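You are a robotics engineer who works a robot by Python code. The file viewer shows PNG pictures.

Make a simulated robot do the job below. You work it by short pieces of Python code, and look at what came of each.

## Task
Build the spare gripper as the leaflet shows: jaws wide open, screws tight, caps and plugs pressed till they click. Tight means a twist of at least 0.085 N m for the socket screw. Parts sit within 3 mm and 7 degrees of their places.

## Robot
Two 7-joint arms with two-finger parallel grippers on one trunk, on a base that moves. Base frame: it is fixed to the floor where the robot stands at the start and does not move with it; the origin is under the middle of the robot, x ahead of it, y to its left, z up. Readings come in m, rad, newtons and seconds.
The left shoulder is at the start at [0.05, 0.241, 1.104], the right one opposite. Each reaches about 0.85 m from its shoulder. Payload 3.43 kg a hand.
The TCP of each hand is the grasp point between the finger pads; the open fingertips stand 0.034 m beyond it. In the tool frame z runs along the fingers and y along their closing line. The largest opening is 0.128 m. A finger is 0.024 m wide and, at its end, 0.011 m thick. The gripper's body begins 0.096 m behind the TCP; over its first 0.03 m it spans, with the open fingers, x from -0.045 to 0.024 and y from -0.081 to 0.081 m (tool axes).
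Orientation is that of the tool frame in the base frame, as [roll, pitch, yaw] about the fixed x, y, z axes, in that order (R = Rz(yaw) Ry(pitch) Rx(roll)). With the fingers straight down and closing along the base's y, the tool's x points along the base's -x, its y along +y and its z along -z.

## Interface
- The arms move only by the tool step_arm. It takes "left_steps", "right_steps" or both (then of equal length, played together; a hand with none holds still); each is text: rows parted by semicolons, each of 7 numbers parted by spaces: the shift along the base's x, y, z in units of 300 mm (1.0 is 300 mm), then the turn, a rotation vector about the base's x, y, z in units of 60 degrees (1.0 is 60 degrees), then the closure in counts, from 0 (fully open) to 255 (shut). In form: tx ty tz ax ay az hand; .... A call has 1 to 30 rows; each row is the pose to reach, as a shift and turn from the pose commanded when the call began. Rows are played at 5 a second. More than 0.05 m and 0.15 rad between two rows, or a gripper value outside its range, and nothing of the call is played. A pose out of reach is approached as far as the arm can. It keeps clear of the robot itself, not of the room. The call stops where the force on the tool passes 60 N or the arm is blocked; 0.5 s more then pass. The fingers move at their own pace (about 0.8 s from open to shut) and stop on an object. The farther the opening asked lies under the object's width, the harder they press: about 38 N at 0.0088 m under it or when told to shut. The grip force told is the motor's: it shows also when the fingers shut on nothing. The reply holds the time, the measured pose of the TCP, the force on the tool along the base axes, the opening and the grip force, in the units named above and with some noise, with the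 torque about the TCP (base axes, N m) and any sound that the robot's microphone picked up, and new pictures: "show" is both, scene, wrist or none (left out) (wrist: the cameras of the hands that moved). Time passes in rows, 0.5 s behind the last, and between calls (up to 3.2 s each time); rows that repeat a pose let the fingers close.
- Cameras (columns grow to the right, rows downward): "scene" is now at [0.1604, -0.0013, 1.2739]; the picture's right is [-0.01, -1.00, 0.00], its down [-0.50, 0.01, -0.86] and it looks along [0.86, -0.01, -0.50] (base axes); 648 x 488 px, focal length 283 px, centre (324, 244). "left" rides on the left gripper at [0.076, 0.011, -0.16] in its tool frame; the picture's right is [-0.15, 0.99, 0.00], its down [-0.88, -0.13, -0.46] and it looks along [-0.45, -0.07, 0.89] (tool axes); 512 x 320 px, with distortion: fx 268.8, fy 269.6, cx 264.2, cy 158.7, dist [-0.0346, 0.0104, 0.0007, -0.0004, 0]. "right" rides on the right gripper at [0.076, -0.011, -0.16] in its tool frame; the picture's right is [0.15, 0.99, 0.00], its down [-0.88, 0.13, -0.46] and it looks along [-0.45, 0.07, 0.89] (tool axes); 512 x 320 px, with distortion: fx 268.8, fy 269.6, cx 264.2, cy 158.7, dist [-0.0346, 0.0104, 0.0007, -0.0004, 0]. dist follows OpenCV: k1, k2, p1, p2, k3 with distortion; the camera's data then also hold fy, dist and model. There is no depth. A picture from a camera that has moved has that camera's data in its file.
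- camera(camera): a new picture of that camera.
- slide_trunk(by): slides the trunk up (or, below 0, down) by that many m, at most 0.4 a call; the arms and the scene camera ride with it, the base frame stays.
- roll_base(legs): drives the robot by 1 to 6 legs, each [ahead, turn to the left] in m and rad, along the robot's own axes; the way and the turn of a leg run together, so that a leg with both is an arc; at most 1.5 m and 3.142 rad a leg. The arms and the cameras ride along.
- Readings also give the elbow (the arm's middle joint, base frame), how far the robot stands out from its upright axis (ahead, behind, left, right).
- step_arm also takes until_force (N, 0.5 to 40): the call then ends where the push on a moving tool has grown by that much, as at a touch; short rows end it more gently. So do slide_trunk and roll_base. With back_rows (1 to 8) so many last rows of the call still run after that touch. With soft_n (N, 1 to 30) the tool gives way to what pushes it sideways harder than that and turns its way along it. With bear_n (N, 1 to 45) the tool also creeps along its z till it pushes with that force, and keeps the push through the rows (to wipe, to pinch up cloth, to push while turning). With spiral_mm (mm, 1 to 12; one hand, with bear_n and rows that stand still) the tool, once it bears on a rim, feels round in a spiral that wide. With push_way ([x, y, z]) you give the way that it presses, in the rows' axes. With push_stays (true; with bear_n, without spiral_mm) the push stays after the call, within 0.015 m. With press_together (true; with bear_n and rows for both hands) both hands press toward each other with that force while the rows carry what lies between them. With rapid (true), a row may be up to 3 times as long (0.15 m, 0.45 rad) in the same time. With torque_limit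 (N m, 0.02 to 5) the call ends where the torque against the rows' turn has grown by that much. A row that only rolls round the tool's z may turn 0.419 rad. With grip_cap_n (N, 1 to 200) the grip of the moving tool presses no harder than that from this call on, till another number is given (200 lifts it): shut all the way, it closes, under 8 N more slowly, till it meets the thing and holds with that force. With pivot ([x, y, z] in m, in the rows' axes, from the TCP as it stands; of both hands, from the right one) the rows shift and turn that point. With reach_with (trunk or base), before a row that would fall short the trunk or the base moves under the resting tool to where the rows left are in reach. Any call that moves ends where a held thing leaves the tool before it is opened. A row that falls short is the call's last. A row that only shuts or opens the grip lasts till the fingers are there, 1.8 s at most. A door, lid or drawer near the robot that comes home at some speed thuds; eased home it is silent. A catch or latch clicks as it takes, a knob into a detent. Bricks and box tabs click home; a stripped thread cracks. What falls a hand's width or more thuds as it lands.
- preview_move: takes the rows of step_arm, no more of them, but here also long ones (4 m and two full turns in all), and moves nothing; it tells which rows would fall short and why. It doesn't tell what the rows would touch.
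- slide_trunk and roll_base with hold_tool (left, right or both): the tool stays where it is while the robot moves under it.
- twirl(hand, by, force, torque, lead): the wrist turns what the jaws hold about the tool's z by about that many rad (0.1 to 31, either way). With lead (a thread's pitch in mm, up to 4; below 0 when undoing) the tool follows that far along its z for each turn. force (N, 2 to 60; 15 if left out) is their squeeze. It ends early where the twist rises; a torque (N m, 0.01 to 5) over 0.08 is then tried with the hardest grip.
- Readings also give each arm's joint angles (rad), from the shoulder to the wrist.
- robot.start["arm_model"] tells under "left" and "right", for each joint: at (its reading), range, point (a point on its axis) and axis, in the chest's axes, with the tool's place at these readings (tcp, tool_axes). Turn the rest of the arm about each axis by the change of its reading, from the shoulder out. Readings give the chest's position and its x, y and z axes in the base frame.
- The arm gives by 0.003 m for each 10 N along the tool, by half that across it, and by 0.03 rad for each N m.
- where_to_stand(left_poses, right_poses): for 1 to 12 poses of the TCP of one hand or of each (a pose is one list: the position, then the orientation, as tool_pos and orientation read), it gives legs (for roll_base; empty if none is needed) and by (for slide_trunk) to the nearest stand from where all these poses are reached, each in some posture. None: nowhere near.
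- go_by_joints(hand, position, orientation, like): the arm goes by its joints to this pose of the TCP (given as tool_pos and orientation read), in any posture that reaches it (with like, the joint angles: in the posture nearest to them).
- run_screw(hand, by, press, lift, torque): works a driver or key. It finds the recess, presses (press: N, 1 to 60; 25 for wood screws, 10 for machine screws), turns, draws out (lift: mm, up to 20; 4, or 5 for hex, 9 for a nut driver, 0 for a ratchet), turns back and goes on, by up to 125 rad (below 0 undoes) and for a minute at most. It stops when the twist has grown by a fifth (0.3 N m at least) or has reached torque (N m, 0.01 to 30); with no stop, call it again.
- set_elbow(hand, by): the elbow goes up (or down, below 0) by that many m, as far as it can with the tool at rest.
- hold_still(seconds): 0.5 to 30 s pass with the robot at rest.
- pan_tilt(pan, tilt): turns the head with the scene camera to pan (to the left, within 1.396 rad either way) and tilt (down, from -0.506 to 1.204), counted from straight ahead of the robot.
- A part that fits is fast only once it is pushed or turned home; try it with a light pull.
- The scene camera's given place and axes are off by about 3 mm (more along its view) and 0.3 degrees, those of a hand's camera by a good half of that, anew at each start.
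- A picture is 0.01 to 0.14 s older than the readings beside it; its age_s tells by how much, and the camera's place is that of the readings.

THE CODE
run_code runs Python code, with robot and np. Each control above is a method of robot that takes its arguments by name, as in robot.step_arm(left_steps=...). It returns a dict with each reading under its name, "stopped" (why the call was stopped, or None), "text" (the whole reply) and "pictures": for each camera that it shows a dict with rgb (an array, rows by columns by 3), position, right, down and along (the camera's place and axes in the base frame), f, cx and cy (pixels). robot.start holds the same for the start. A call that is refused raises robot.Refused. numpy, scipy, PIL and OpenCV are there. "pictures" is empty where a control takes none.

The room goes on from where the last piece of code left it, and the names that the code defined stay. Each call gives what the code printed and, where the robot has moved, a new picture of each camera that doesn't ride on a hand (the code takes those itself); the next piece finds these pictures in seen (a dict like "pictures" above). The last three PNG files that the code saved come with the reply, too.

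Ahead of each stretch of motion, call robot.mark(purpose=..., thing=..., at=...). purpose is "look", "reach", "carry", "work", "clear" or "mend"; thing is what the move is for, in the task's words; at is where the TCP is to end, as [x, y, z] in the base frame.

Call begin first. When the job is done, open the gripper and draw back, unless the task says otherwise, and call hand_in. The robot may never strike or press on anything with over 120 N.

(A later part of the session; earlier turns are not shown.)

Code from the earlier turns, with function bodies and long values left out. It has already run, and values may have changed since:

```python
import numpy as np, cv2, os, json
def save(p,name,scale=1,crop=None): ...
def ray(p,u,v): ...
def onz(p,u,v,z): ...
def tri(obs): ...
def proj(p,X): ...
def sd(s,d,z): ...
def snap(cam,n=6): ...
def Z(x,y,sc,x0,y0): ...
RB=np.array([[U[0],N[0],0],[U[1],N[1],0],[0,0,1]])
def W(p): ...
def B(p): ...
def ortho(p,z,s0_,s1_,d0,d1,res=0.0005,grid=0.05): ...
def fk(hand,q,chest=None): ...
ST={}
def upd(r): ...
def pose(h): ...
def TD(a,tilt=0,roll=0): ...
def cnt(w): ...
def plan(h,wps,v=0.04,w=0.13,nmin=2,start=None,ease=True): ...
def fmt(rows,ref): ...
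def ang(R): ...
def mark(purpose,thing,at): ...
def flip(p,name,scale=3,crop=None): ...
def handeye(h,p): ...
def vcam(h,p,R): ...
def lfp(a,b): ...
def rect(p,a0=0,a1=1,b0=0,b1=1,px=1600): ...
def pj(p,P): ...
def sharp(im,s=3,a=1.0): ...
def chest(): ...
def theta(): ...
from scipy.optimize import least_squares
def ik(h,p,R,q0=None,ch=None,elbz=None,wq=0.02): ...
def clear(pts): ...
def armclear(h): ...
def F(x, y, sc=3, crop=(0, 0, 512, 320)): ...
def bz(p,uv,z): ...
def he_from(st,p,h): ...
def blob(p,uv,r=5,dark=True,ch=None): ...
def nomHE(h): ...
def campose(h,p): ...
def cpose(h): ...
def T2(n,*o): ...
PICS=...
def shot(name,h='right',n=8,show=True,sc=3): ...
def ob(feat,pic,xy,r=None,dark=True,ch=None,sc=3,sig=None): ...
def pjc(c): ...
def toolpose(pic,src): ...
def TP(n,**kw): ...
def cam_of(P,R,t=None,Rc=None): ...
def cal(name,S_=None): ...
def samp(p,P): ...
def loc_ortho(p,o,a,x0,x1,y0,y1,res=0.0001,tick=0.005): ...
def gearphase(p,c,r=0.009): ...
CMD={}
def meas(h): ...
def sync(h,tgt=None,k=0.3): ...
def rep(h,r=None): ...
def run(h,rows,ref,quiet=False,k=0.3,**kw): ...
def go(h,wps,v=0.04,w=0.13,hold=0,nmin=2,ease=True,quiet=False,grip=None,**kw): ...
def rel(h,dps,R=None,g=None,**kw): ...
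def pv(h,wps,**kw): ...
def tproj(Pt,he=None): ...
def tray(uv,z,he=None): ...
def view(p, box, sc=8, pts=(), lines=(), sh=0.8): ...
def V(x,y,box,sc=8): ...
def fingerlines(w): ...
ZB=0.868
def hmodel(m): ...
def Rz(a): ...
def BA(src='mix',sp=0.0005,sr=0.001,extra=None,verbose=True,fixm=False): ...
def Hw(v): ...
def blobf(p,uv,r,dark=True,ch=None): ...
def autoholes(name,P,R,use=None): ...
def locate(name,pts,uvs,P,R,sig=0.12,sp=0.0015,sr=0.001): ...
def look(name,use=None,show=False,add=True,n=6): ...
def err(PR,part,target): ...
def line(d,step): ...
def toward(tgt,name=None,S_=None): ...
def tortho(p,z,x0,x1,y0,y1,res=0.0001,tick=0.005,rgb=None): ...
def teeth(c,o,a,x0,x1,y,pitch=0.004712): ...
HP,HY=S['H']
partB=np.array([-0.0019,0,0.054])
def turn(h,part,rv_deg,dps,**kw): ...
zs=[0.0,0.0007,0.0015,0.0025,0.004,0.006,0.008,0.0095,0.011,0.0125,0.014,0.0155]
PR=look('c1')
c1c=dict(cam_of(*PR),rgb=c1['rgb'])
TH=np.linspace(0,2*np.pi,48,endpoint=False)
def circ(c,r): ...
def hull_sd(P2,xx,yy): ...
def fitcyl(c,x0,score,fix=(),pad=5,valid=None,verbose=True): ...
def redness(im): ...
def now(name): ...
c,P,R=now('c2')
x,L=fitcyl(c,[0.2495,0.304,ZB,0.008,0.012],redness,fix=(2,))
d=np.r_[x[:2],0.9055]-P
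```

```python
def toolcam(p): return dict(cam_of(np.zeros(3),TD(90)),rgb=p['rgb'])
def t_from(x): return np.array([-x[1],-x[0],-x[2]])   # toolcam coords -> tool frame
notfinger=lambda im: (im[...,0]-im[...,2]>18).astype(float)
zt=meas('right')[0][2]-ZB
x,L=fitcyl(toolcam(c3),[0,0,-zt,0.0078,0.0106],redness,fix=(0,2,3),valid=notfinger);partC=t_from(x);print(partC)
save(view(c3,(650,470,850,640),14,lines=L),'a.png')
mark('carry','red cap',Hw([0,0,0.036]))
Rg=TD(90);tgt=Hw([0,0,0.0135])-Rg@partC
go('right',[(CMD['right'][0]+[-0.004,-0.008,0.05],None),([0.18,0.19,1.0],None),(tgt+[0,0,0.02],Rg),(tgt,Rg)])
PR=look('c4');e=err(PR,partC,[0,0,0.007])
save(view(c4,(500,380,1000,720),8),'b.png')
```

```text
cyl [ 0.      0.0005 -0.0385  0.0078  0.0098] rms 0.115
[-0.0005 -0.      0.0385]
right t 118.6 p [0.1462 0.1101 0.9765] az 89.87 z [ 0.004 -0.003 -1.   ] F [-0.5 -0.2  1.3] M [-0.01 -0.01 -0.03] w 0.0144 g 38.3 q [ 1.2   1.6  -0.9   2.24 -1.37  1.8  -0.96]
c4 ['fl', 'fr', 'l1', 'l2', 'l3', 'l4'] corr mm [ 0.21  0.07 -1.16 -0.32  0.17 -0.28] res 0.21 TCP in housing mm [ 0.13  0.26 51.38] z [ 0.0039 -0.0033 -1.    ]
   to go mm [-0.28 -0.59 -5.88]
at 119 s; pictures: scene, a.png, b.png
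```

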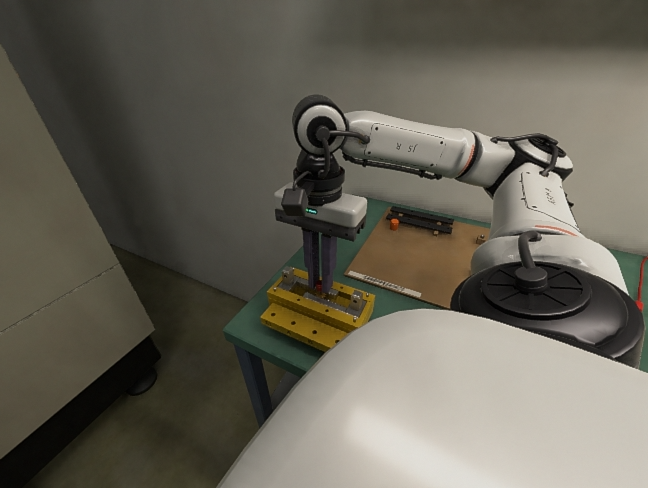

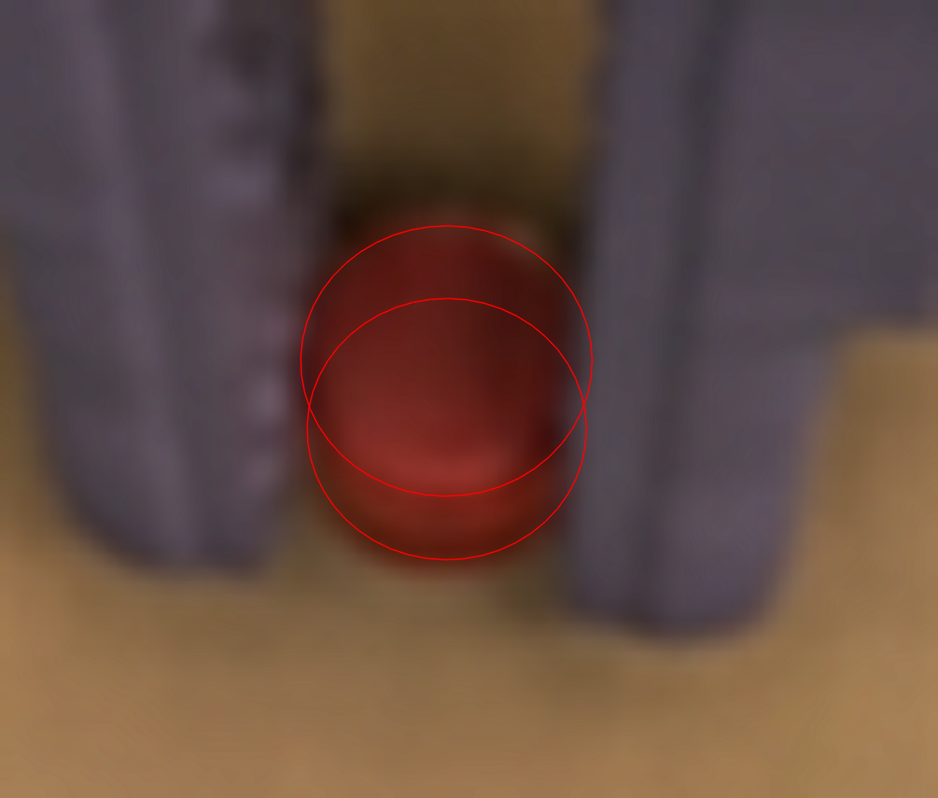

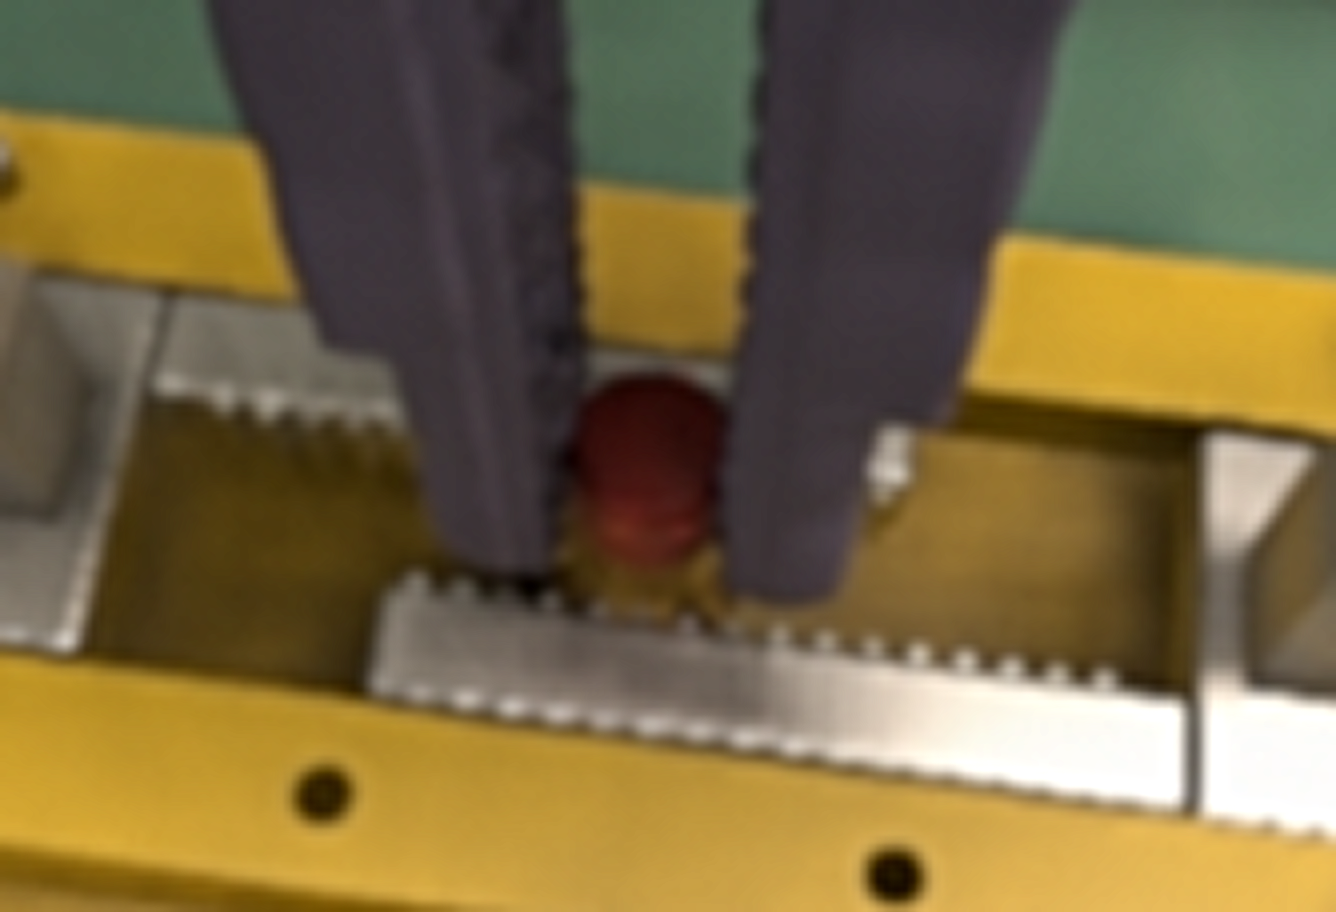

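```python
c=np.array([-0.0003,-0.0005,0])
zs=[0.002,0.004,0.0055,0.007,0.0085,0.010,0.0115,0.013,0.0145,0.016,0.0175]
r=rel('right',[c+[0,0,-z] for z in zs],until_force=5)
PR=look('c5');e=err(PR,partC,[0,0,0])
```

```text
right t 120.5 p [0.1461 0.1102 0.9689] az 89.86 z [ 0.004 -0.002 -1.   ] F [ 0.6  0.8 -0.1] M [ 0.05 -0.02  0.02] w 0.0144 g 37.9 q [ 1.18  1.61 -0.91  2.24 -1.39  1.77 -0.97]
   >> stopped in row 7 (right hand): the force on the tool changed by as much as was asked; the commanded pose now lies on the row's line, as far along as the tool got
c5 ['fl', 'fr', 'l1', 'l2', 'l3', 'l4'] corr mm [-0.12 -0.09 -0.78 -0.25 -0.01 -0.26] res 0.29 TCP in housing mm [-0.31  0.18 44.12] z [ 0.004  -0.0027 -1.    ]
   to go mm [ 0.16 -0.54 -5.63]
at 121 s; pictures: scene
```

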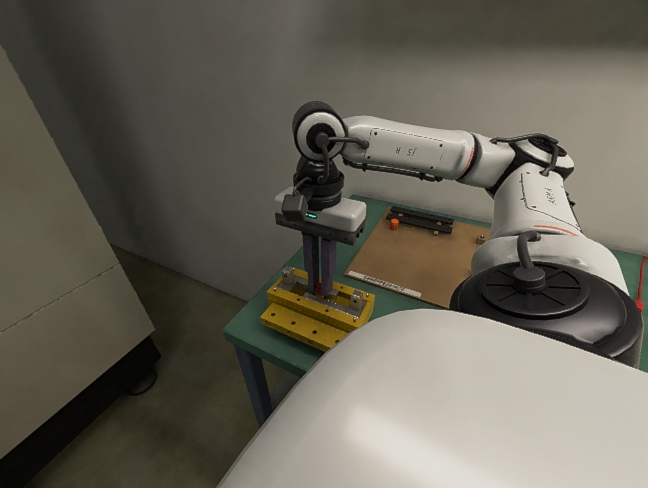

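```python
mark('work','red cap',Hw([0,0,0.037]))
r=rel('right',[[0,0,0]]*5,bear_n=20,spiral_mm=2)
PR=look('c6');e=err(PR,partC,[0,0,0])
save(view(c6,(500,380,1000,720),8),'b.png')
```

```text
right t 138.3 p [0.1456 0.1105 0.9632] az 89.00 z [ 0.004  0.    -1.   ] F [ 3.3  0.1 11.2] M [ 0.05 -0.15  0.01] w 0.0144 g 38.2 q [ 1.11  1.61 -0.87  2.24 -1.4   1.75 -0.96]
   >> left_mean force: [0.04, 0.0, 0.02]
   >> right_mean force: [2.67, 1.79, 7.66]
   >> the right tool went since the first touch: [-0.0002, 0.0005, -0.0002]
c6 ['fl', 'fr', 'l1', 'l2', 'l3', 'l4'] corr mm [ 0.11 -0.06 -1.09 -0.34  0.26 -0.67] res 0.35 TCP in housing mm [-0.6   0.45 38.17] z [ 0.0035  0.0001 -1.    ]
   to go mm [ 0.46 -0.91  0.32]
at 138 s; pictures: scene, b.png
```

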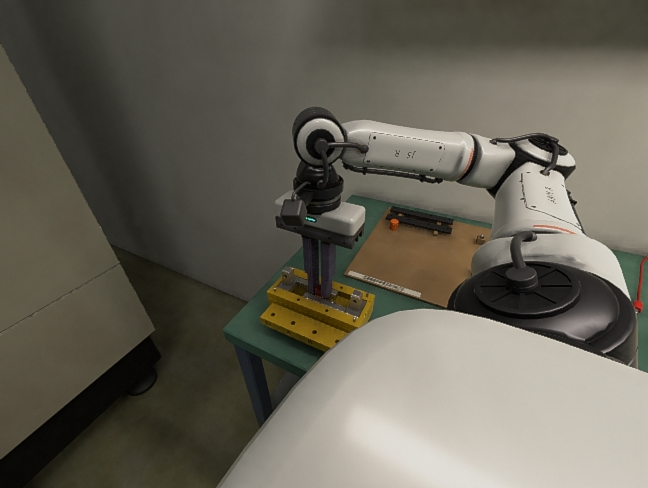

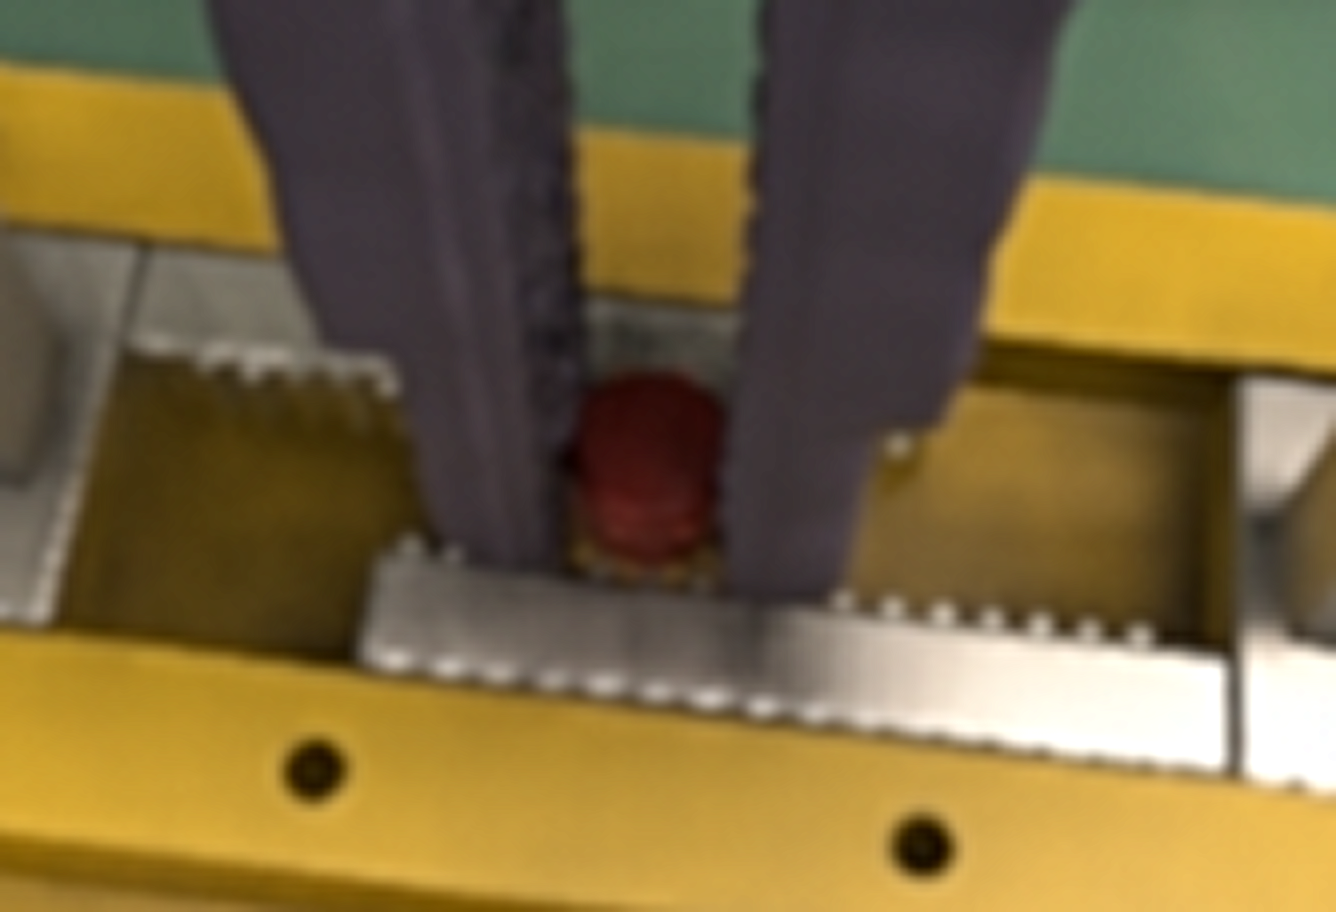

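```python
r=rel('right',[[0.0004,0,0]]*6,bear_n=25)
print(r['text'][-400:])
PR=look('c7');e=err(PR,partC,[0,0,0])
save(view(c7,(500,380,1000,720),8),'b.png')
```

```text
right t 139.8 p [0.1462 0.1103 0.9614] az 89.84 z [ 0.002  0.006 -1.   ] F [ 3.3  2.6 26.4] M [ 0.   -0.11 -0.03] w 0.0144 g 38.3 q [ 1.11  1.62 -0.87  2.25 -1.41  1.74 -0.97]
   >> left_mean force: [0.06, -0.07, 0.06]
   >> right_mean force: [4.57, -0.88, 23.84]
   >> heard: snap
bow: [0.9809, 0.2067, 1.1419]
right joints allow a turn about the tool's z of: [3.84, -1.92]
trunk travel left (down, up): [-0.303, 0.098]
robot x, y, heading: [0.6348, -0.2263, 2.36]
stands out: [0.433, 0.28, 0.5, 0.613]
chest position: [0.6328, -0.2273, 1.1324]
chest axes: [[-0.7088, 0.7054, 0.0018], [-0.7054, -0.7088, -0.0014], [0.0003, -0.0023, 1.0]]
head pan, tilt: [-1.049, 0.621]
heard: snap
c7 ['fl', 'fr', 'l1', 'l2', 'l3', 'l4'] corr mm [-0.    0.16 -0.1  -0.39  0.23 -0.27] res 0.43 TCP in housing mm [-0.1   0.53 37.37] z [ 0.0016  0.0051 -1.    ]
   to go mm [ 0.03 -1.19  1.12]
at 140 s; pictures: scene, b.png
```

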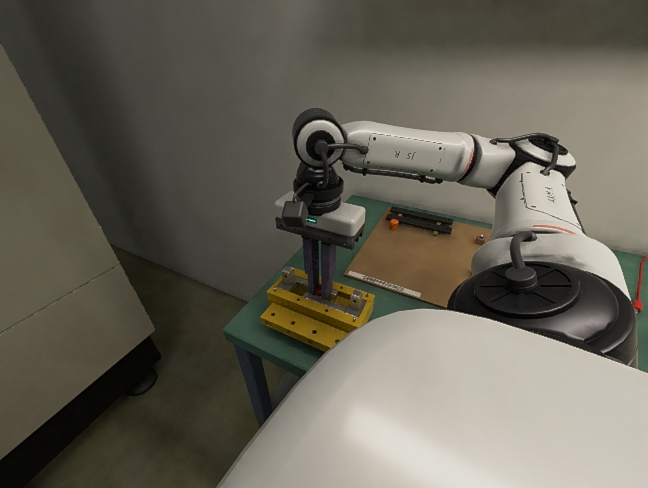

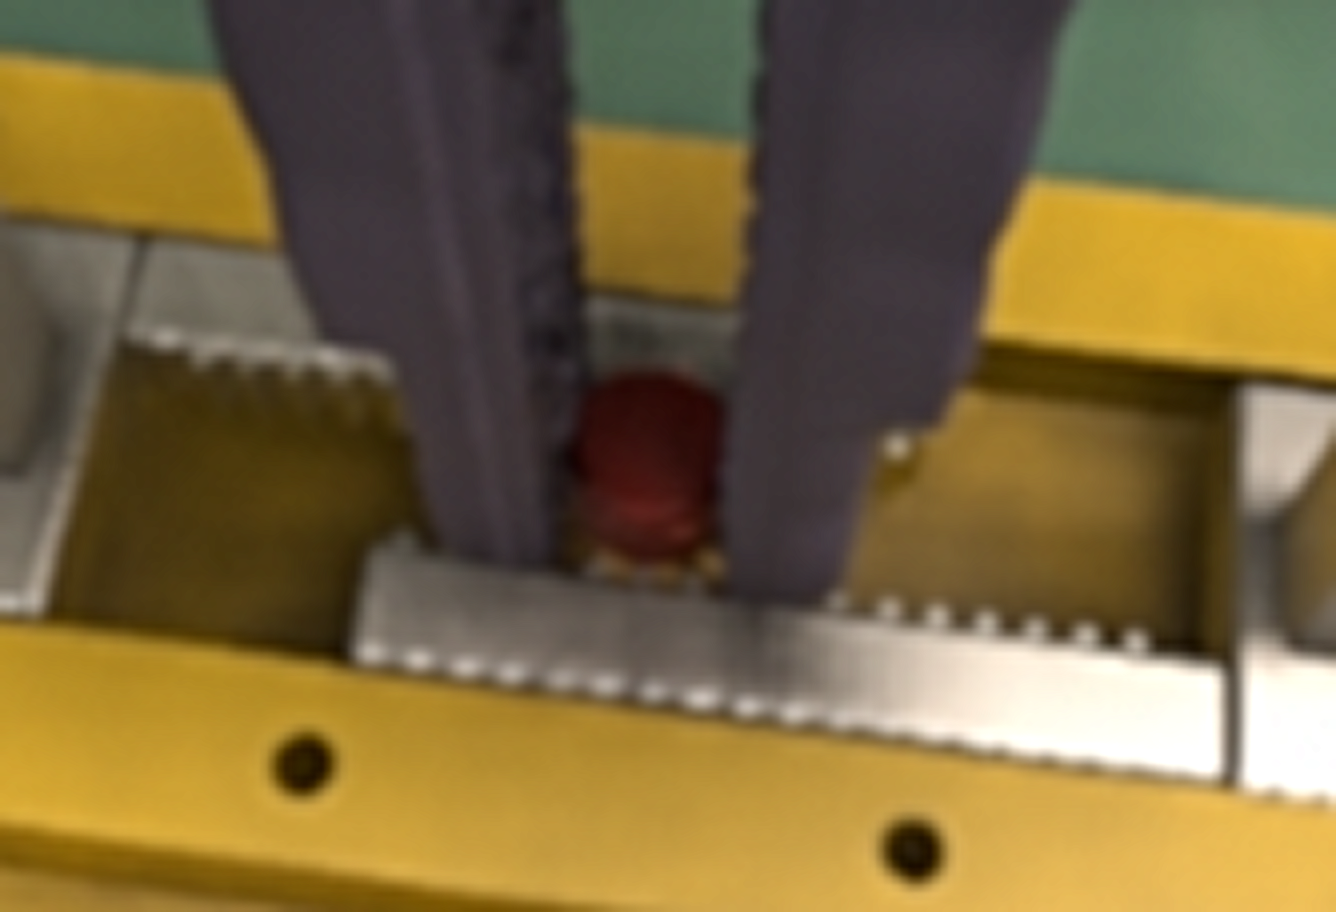

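```python
r=upd(robot.hold_still(seconds=0.5));rep('right',r)
```

```text
right t 140.3 p [0.1462 0.1103 0.9614] az 89.85 z [ 0.002  0.006 -1.   ] F [ 4.3  2.6 26.4] M [-0.   -0.16  0.  ] w 0.0144 g 38.4 q [ 1.11  1.62 -0.87  2.25 -1.41  1.74 -0.97]
   >> left_mean force: [0.16, -0.06, -0.19]
   >> right_mean force: [4.79, -1.3, 26.54]
at 140 s; pictures: scene
```

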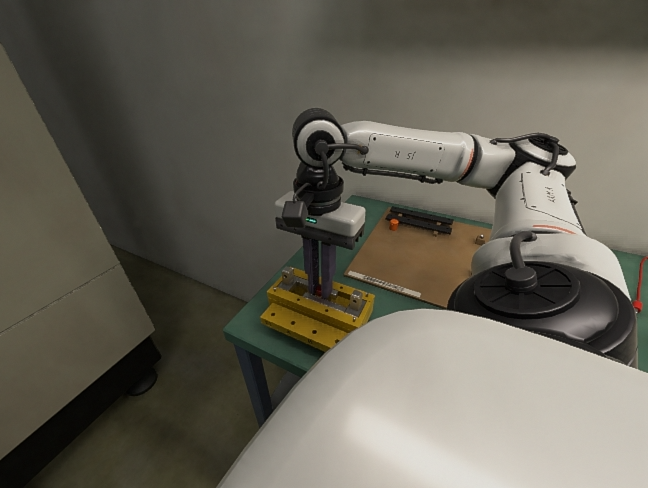

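```python
def fz(h='right'):
    v=ST.get(h+'_mean force') if MEAN[0] else None
    return (np.array(ST[h+'_force'])@RB)
MEAN=[False]
z0=meas('right')[0][2]
r=rel('right',[[0,0,0.003],[0,0,0.006]]);print(chest()[0])
f=fz()[2]
if f>-2:
    k=(26.5-f)/0.006;dz=float(np.clip((f+4)/max(k,2000),0,0.005));print('stiff',k,dz)
    r=rel('right',[[0,0,dz*0.6],[0,0,dz]]);print(chest()[0],meas('right')[0][2]-z0)
```

```text
right t 141.0 p [0.1461 0.1099 0.9612] az 89.92 z [ 0.009  0.003 -1.   ] F [4.3 3.6 9.1] M [ 0.07 -0.11  0.  ] w 0.0144 g 38.3 q [ 1.11  1.61 -0.87  2.24 -1.4   1.76 -0.97]
[ 0.4258 -0.2947  1.1314]
stiff 2899.9999999999995 0.004517241379310345
right t 141.6 p [0.1461 0.11   0.9612] az 89.99 z [ 0.01   0.001 -1.   ] F [ 2.8  1.4 -0.3] M [ 0.07  0.02 -0.01] w 0.0144 g 37.8 q [ 1.11  1.61 -0.87  2.25 -1.4   1.76 -0.97]
[ 0.4256 -0.2938  1.1308] -0.0002356069003750516
at 142 s; pictures: scene
```

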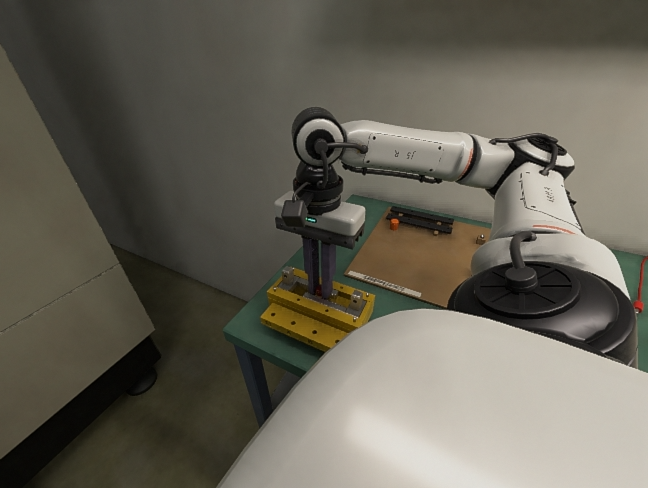

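```python
r=rel('right',[[-0.0002,0,0.001],[-0.0003,0,0.002],[-0.0003,0,0.002]]);print('rise',meas('right')[0][2]-z0)
print('wall foot',bz(q1,F(0,324),0),bz(q1,F(440,402),0),bz(k3,F(0,366),0),bz(k3,F(575,441),0))
print('bench back',bz(cal('b2'),F(0,520),0.861),bz(cal('b2'),F(700,437),0.861),bz(cal('b1'),F(700,455),0.861))
print('rail corners',tray(F(1380,337),-0.096),tray(F(112,198),-0.096))
save(np.vstack([loc_ortho(cal(n),[0.245,0.543,0.8825],0,-0.1,0.1,-0.05,0.05,res=0.000167,tick=0.01) for n in('b1','k9')]),'a.png')
```

```text
right t 142.3 p [0.1459 0.1106 0.9615] az 89.99 z [ 0.009  0.001 -1.   ] F [ 2.6  1.5 -4.8] M [ 0.06  0.01 -0.01] w 0.0144 g 38.1 q [ 1.11  1.61 -0.87  2.25 -1.4   1.76 -0.97]
rise 7.961248214072292e-05
wall foot [-1.3752  0.6433  0.    ] [-0.5025  0.6528  0.    ] [-1.3463  0.6467  0.    ] [-0.2855  0.6549  0.    ]
bench back [0.1874 0.642  0.861 ] [0.5585 0.6406 0.861 ] [0.255  0.6418 0.861 ]
rail corners [ 0.0215 -0.0651 -0.096 ] [ 0.0214  0.0653 -0.096 ]
at 142 s; pictures: scene, a.png
```

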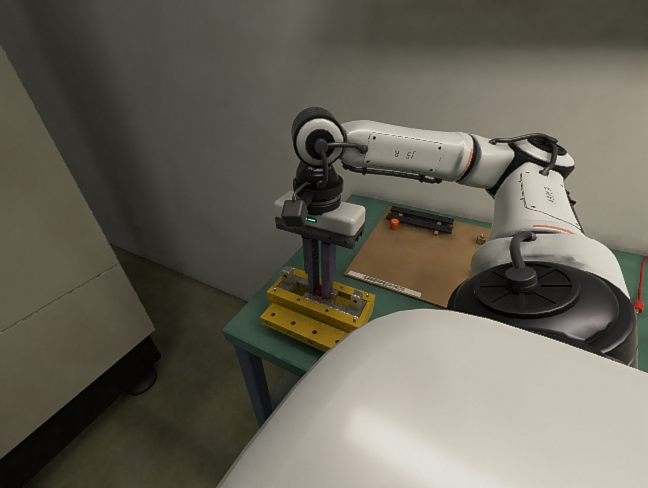

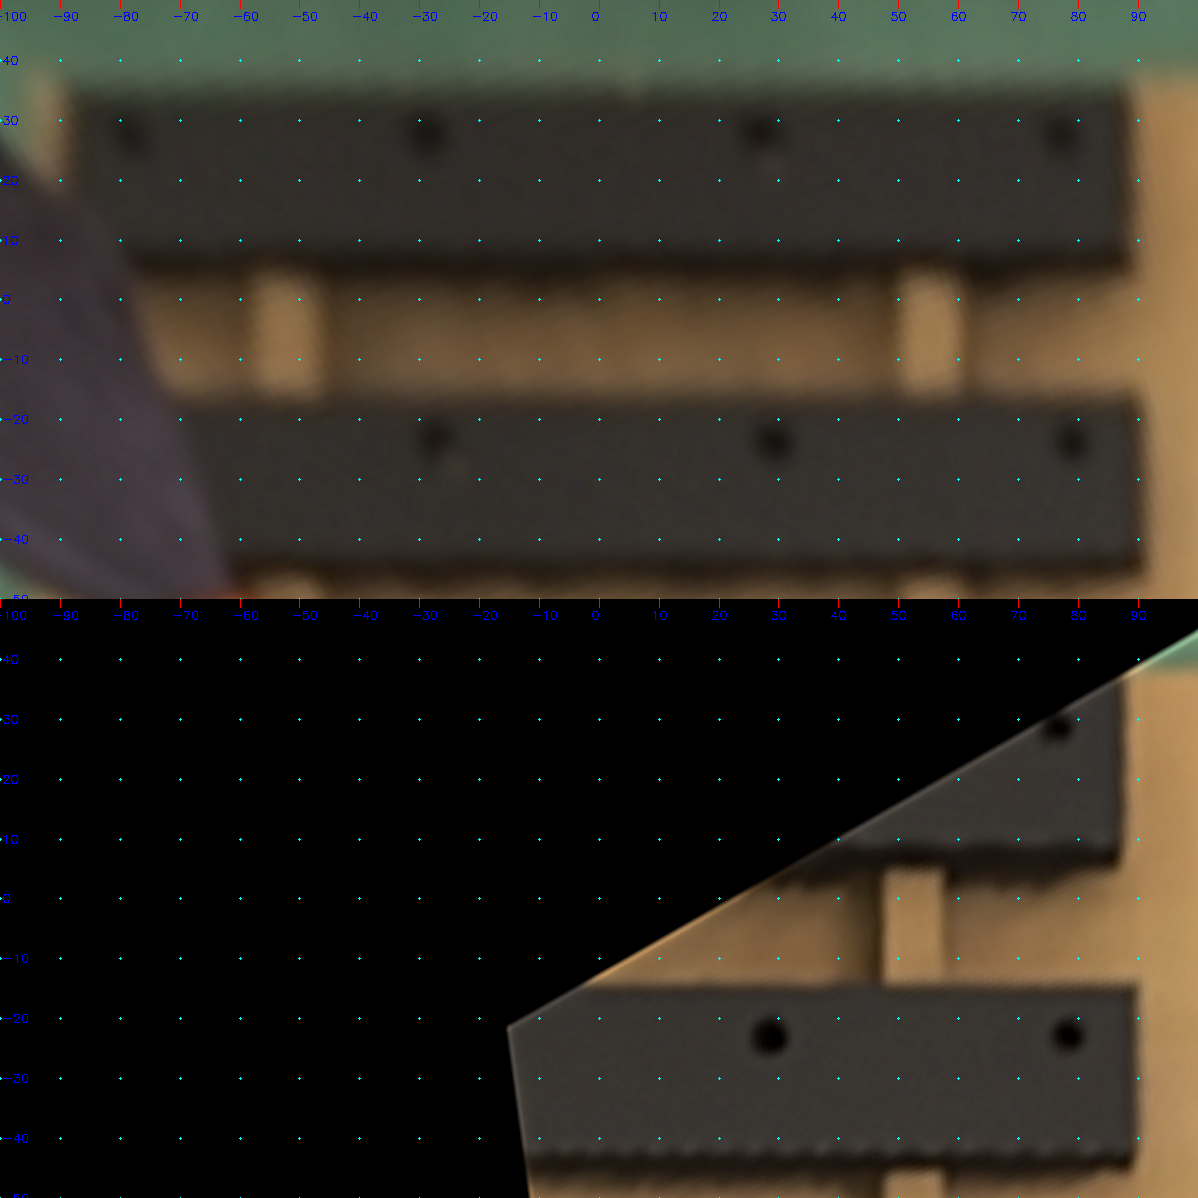

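```python
mark('clear','red cap',[0.146,0.115,1.0])
r=rel('right',[[0,0,-0.001],[0,0,0.012],[0,0.002,0.035]],g=[cnt(0.028),cnt(0.03),cnt(0.034)],quiet=True);sync('right')
PR=look('c8');save(view(c8,(400,380,1100,820),6),'a.png')
mark('reach','cover strip',[0.277,0.5143,0.911])
go('right',[([0.19,0.25,1.01],TD(55)),([0.27,0.48,0.985],TD(5)),([0.277,0.5143,0.95],TD(0),cnt(0.039))])
shot('v1');
```

```text
c8 ['fl', 'fr', 'l1', 'l2', 'l3', 'l4'] corr mm [-0.57  0.53  0.25 -0.14  0.25 -0.91] res 0.20 TCP in housing mm [-1.13  1.6  74.33] z [ 0.0014 -0.0036 -1.    ]
right t 147.6 p [0.2743 0.5152 0.9508] az 0.21 z [-0.002 -0.001 -1.   ] F [-0.3  0.2  0. ] M [-0.02 -0.02 -0.02] w 0.0391 g 0.1 q [ 0.99  1.72 -0.95  0.78 -1.54  1.66 -0.98]
v1 cam-derived [0.2737 0.5145 0.9511] az 0.18 [-0.0005 -0.0008 -1.    ]
at 148 s; pictures: scene, a.png, v1.png
```

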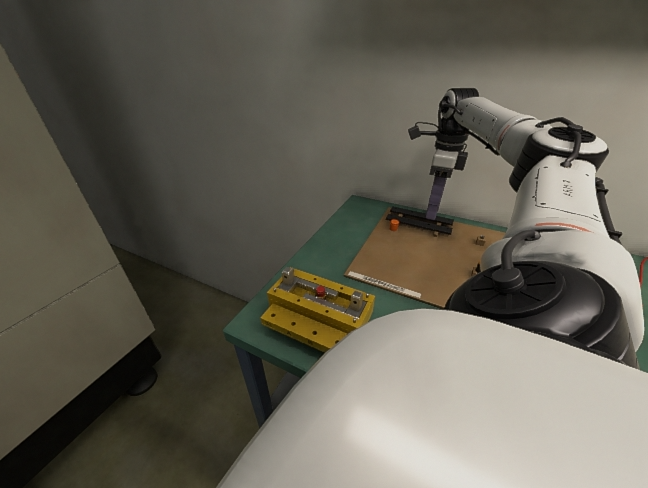

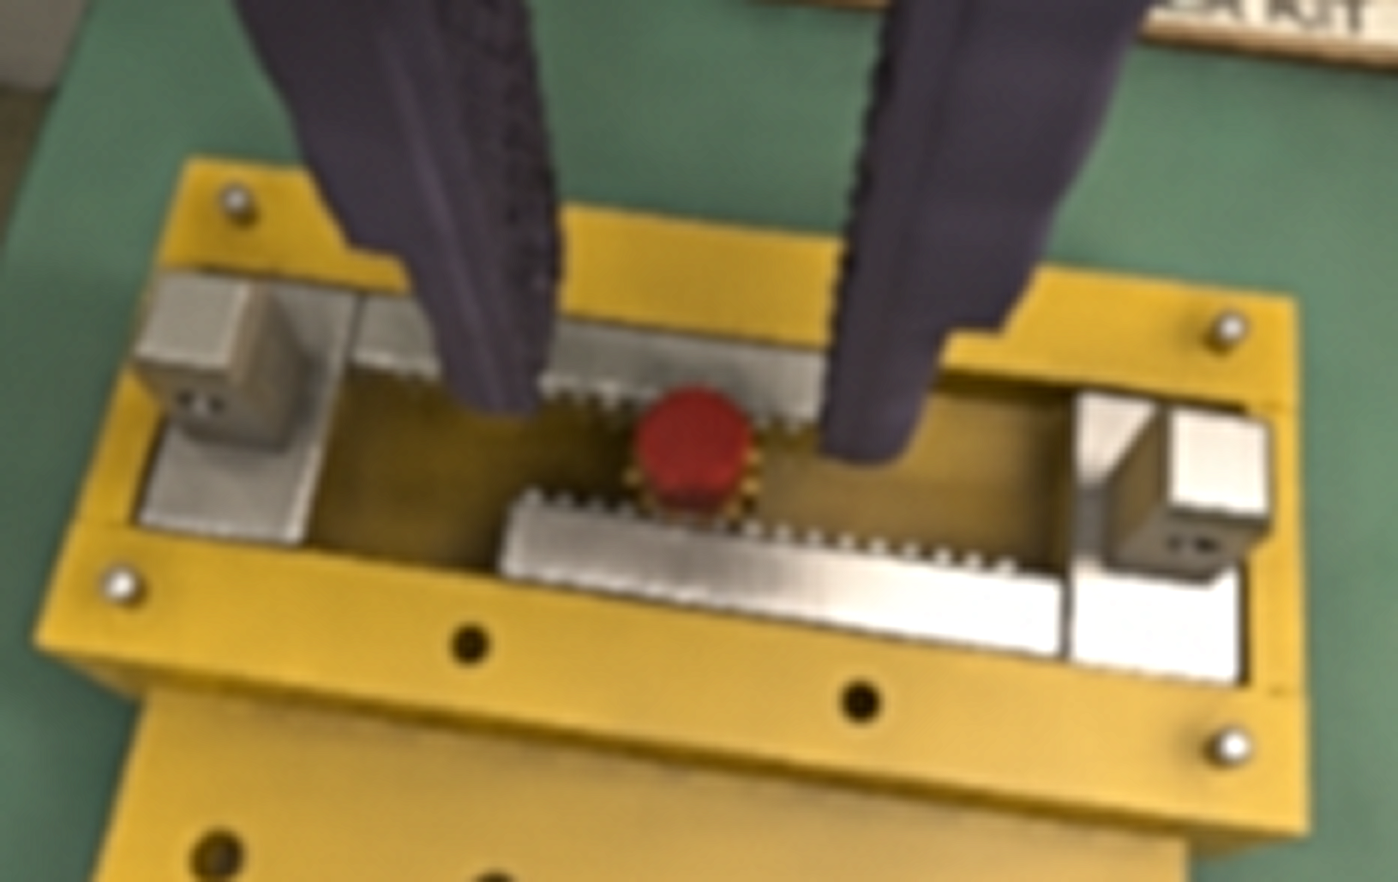

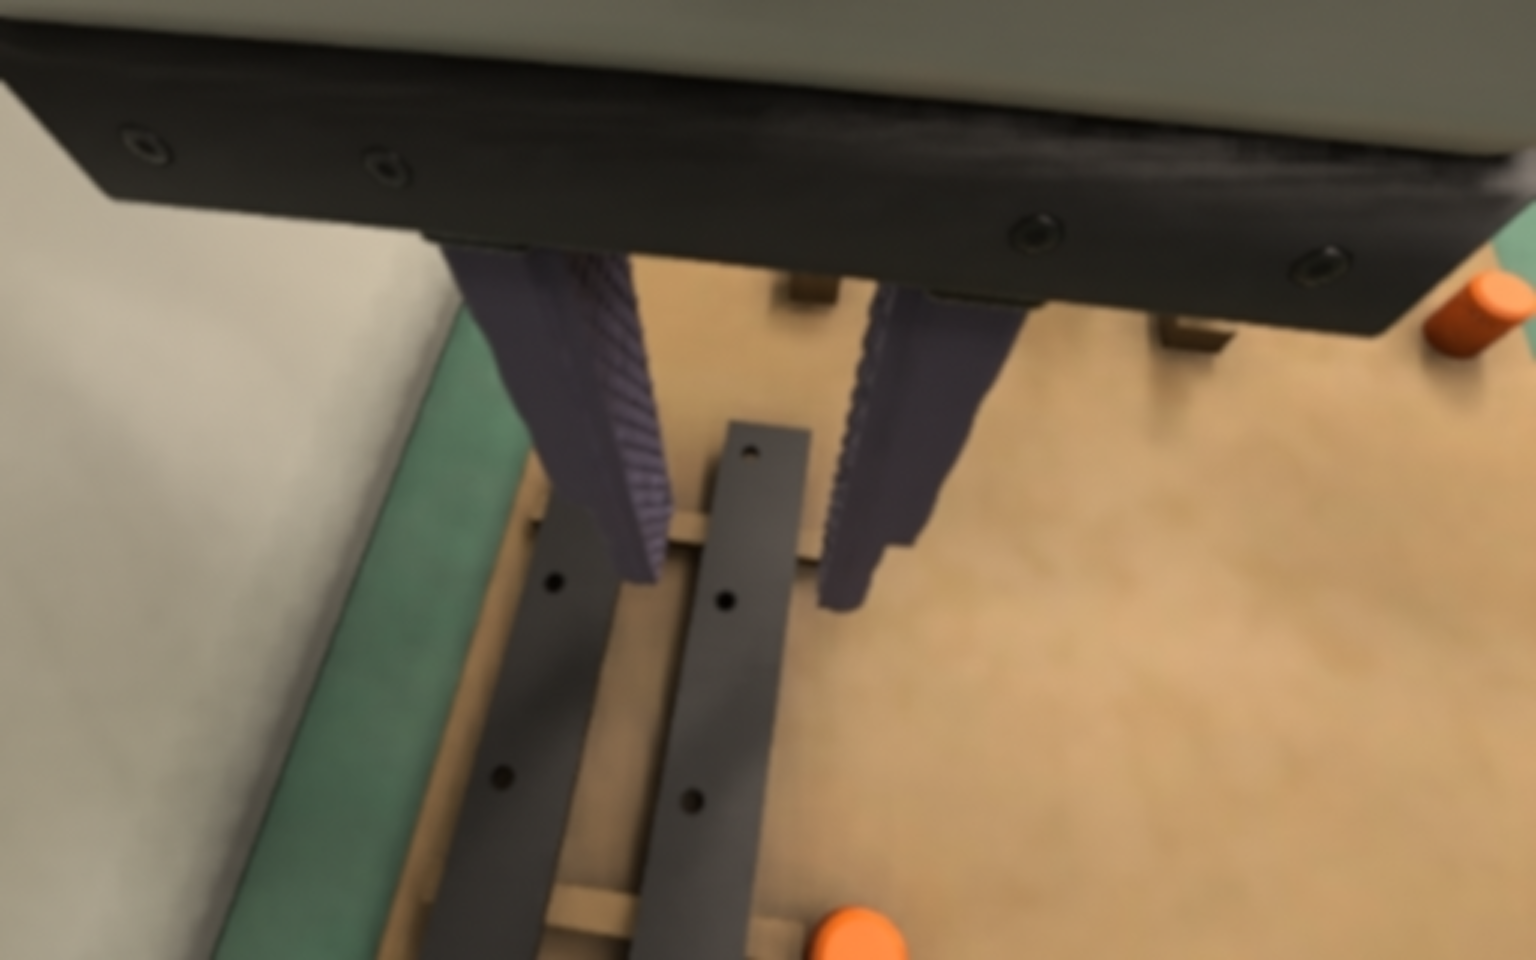

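```python
ob('cn3','v1',(726,600),5.5);ob('cn2','v1',(693,801),6);ob('cf3','v1',(554,582),5.5);ob('cf2','v1',(502,777),6);ob('cf2','b1',(601,484),3,sig=0.3);ob('cn4','v1',(751,453),sig=0.7);ob('orc','v1',(1503,293))
def extra(X,t,Rc,P,R,hp):
    o=[(np.linalg.norm(X['cn3']-X['cn2'])-0.056)/0.00005,(np.linalg.norm(X['cf3']-X['cf2'])-0.056)/0.00005,(np.linalg.norm(X['cn4']-X['cn3'])-0.05)/0.0001]
    o+=[(X[k][2]-X['cn3'][2])/0.0001 for k in('cn2','cn4','cf1','cf2','cf3','cf4')]
    o+=[(X[k][2]-X['scr1'][2])/0.0001 for k in('scr2','scr3','scr4')]+[(X['g1'][2]-X['g2'][2])/0.0001,(X['o1'][2]-X['o2'][2])/0.0001,(X['w1'][2]-X['w2'][2])/0.0001]
    return np.array(o)
S=BA('mix',fixm=True,extra=extra);HEC=(S['t'],S['Rc']);HP,HY=S['H'];HR=Rz(HY)
for k in('cn4','cn3','cn2','cf3','cf2','cf1','scr1','scr2','scr3','scr4','g1','g2','o1','o2','w1','w2','orc','oc2','lab'): print(k,S['X'][k])
print(S['P']['v1'],meas('right')[0])
save(loc_ortho(cal('v1'),S['X']['cn3'],0,-0.09,0.07,-0.03,0.07,res=0.000125),'a.png')
```

```text
mix cost 111.6 he dt mm [ 0.76 -0.49  2.23] +- [0.29 0.26 0.8 ] drot deg [-0.043  0.114  0.173] rms px 0.213 
   model mm [27.99 31.   62.99 24.   21.01 63.01] H [0.1463 0.1099 0.9244] 0.21
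cn4 [0.3233 0.5204 0.8822]
cn3 [0.2733 0.5204 0.8822]
cn2 [0.2173 0.5202 0.8822]
cf3 [0.2714 0.5719 0.8822]
cf2 [0.2154 0.5719 0.8822]
cf1 [0.1648 0.5728 0.8822]
scr1 [0.408  0.5073 0.8894]
scr2 [0.4527 0.5072 0.8894]
scr3 [0.4982 0.5074 0.8894]
scr4 [0.543  0.5078 0.8894]
g1 [0.5234 0.4475 0.9093]
g2 [0.5835 0.4475 0.9093]
o1 [0.4085 0.3669 0.9068]
o2 [0.4667 0.3667 0.9068]
w1 [0.5243 0.367  0.9006]
w2 [0.5826 0.3672 0.9006]
orc [0.4207 0.2668 0.8913]
oc2 [0.1872 0.4766 0.8895]
lab [0.3082 0.253  0.8689]
[0.2745 0.5154 0.9512] [0.2743 0.5152 0.9508]
at 148 s; pictures: a.png
```

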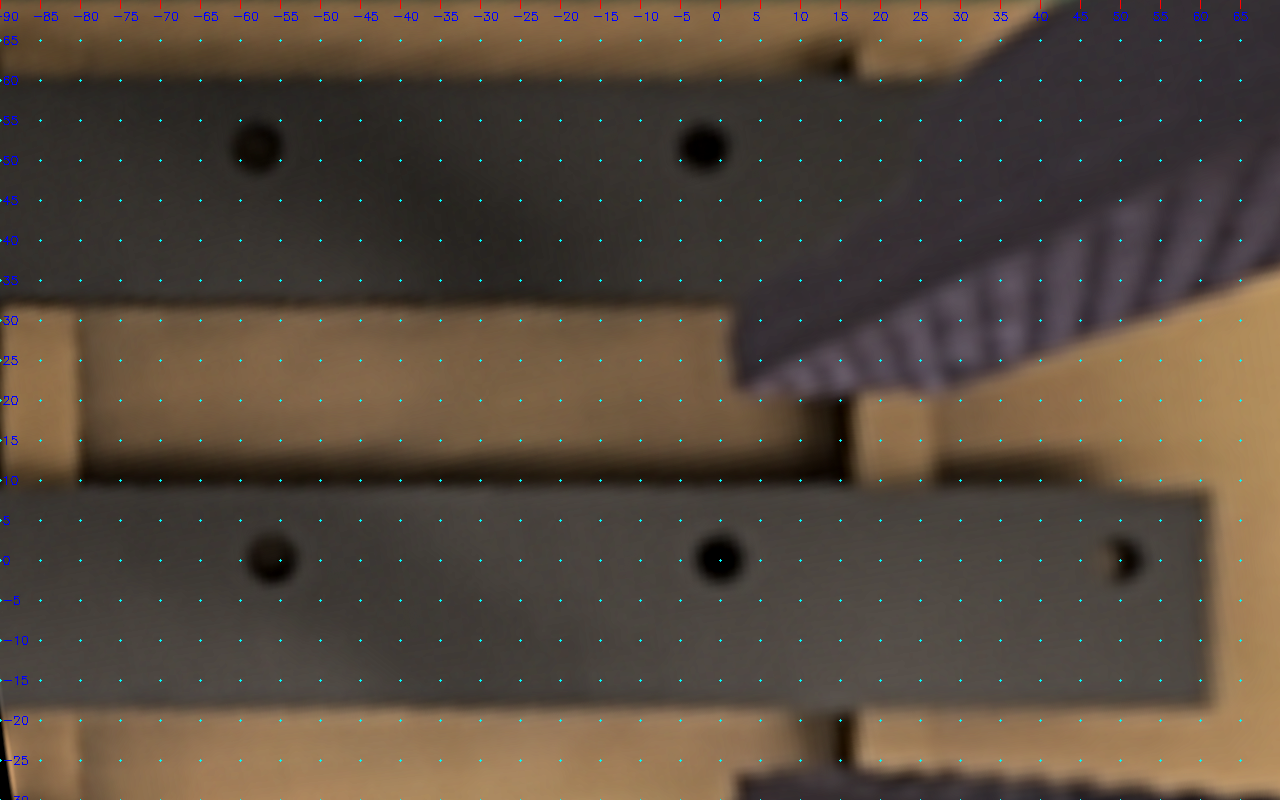

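```python
d=toward([0.275,0.5154,0.9105],'v1');print(d)
r=go('right',[(CMD['right'][0]+d,TD(0.1))],v=0.016,grip=255)
shot('v2',show=False)
def coverfit(p,z0,s_hole,ysign=1,show=None):
    """screw holes of a held cover in the tool frame; s_hole: tool x of the two"""
    uv=[blobf(p,tproj([x,0.005*ysign,z0])[0],7) for x in s_hole]
    from scipy.optimize import brentq
    z=brentq(lambda z:np.linalg.norm(tray(uv[0],z)-tray(uv[1],z))-0.056,0,0.08);return [tray(u,z) for u in uv]
save(tortho(v2,0.0285,-0.03,0.03,-0.075,0.07,res=0.000125),'a.png')
print(coverfit(v2,0.0285,(0.002,0.058)))
```

```text
[ 0.0005  0.     -0.0407]
right t 149.4 p [0.276  0.5149 0.9104] az 0.30 z [-0.001 -0.002 -1.   ] F [0.3 0.5 0.2] M [0.01 0.02 0.04] w 0.0274 g 38.3 q [ 0.96  1.73 -1.14  0.8  -1.39  1.52 -0.98]
v2 cam-derived [0.2762 0.5155 0.9108] az 0.35 [ 0.0012 -0.0024 -1.    ]
[array([0.0025, 0.0049, 0.0287]), array([0.0585, 0.0047, 0.0287])]
at 149 s; pictures: scene, a.png
```

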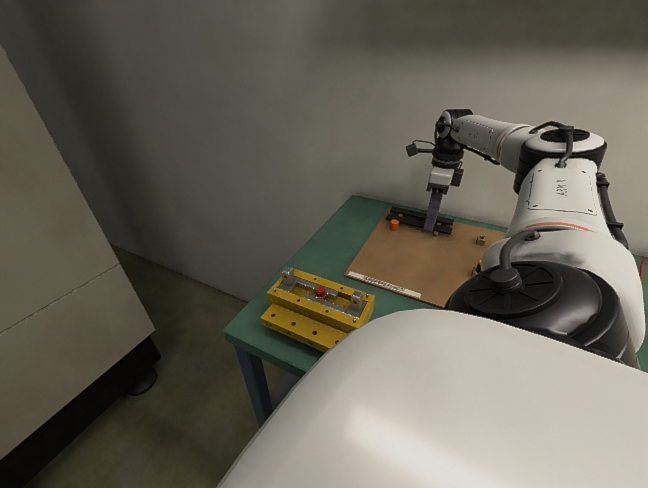

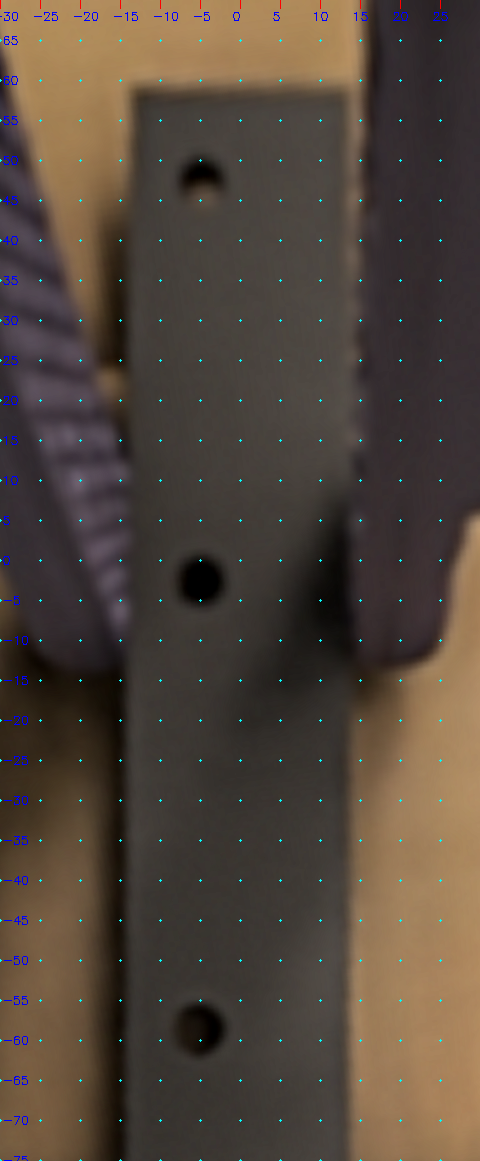

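```python
partV=np.array([0.0305,0.0048,0.0327]);Rg=TD(np.degrees(HY));tgt=Hw([0,0.031,0.013])-Rg@partV
mark('carry','cover strip',tgt-[0,0,0.013])
go('right',[(CMD['right'][0]+[-0.002,-0.004,0.05],None),([0.215,0.30,1.0],None),(tgt+[0.002,0.012,0.028],Rg),(tgt,Rg)])
PR=look('v3',show=True)
hv=coverfit(v3,0.0287,(0.0025,0.0585));print(hv)
e=err(PR,partV,[0,0.031,0.007]);e1=err(PR,partV+[-0.078,0.0001,0],[0.078,0.031,0.007]);e2=err(PR,partV+[0.078,-0.0001,0],[-0.078,0.031,0.007])
```

```text
right t 152.9 p [0.1759 0.1353 0.9711] az 0.18 z [ 0.005 -0.001 -1.   ] F [-0.3  0.1 -1. ] M [-0.04 -0.    0.02] w 0.0274 g 37.8 q [ 1.07  1.81 -0.86  2.27 -1.34  1.67  0.46]
v3 ['fl', 'fr', 'l2', 'l3', 'l4'] corr mm [ 0.53  0.55  0.34  0.11 -0.4   0.15] res 0.07 TCP in housing mm [30.24 25.88 47.1 ] z [ 0.0054 -0.0005 -1.    ]
[array([0.0027, 0.0051, 0.0283]), array([0.0587, 0.0053, 0.0283])]
   to go mm [ 0.08  0.33 -7.23]
   to go mm [ 0.08  0.26 -7.66]
   to go mm [ 0.08  0.4  -6.81]
at 153 s; pictures: scene, v3.png
```

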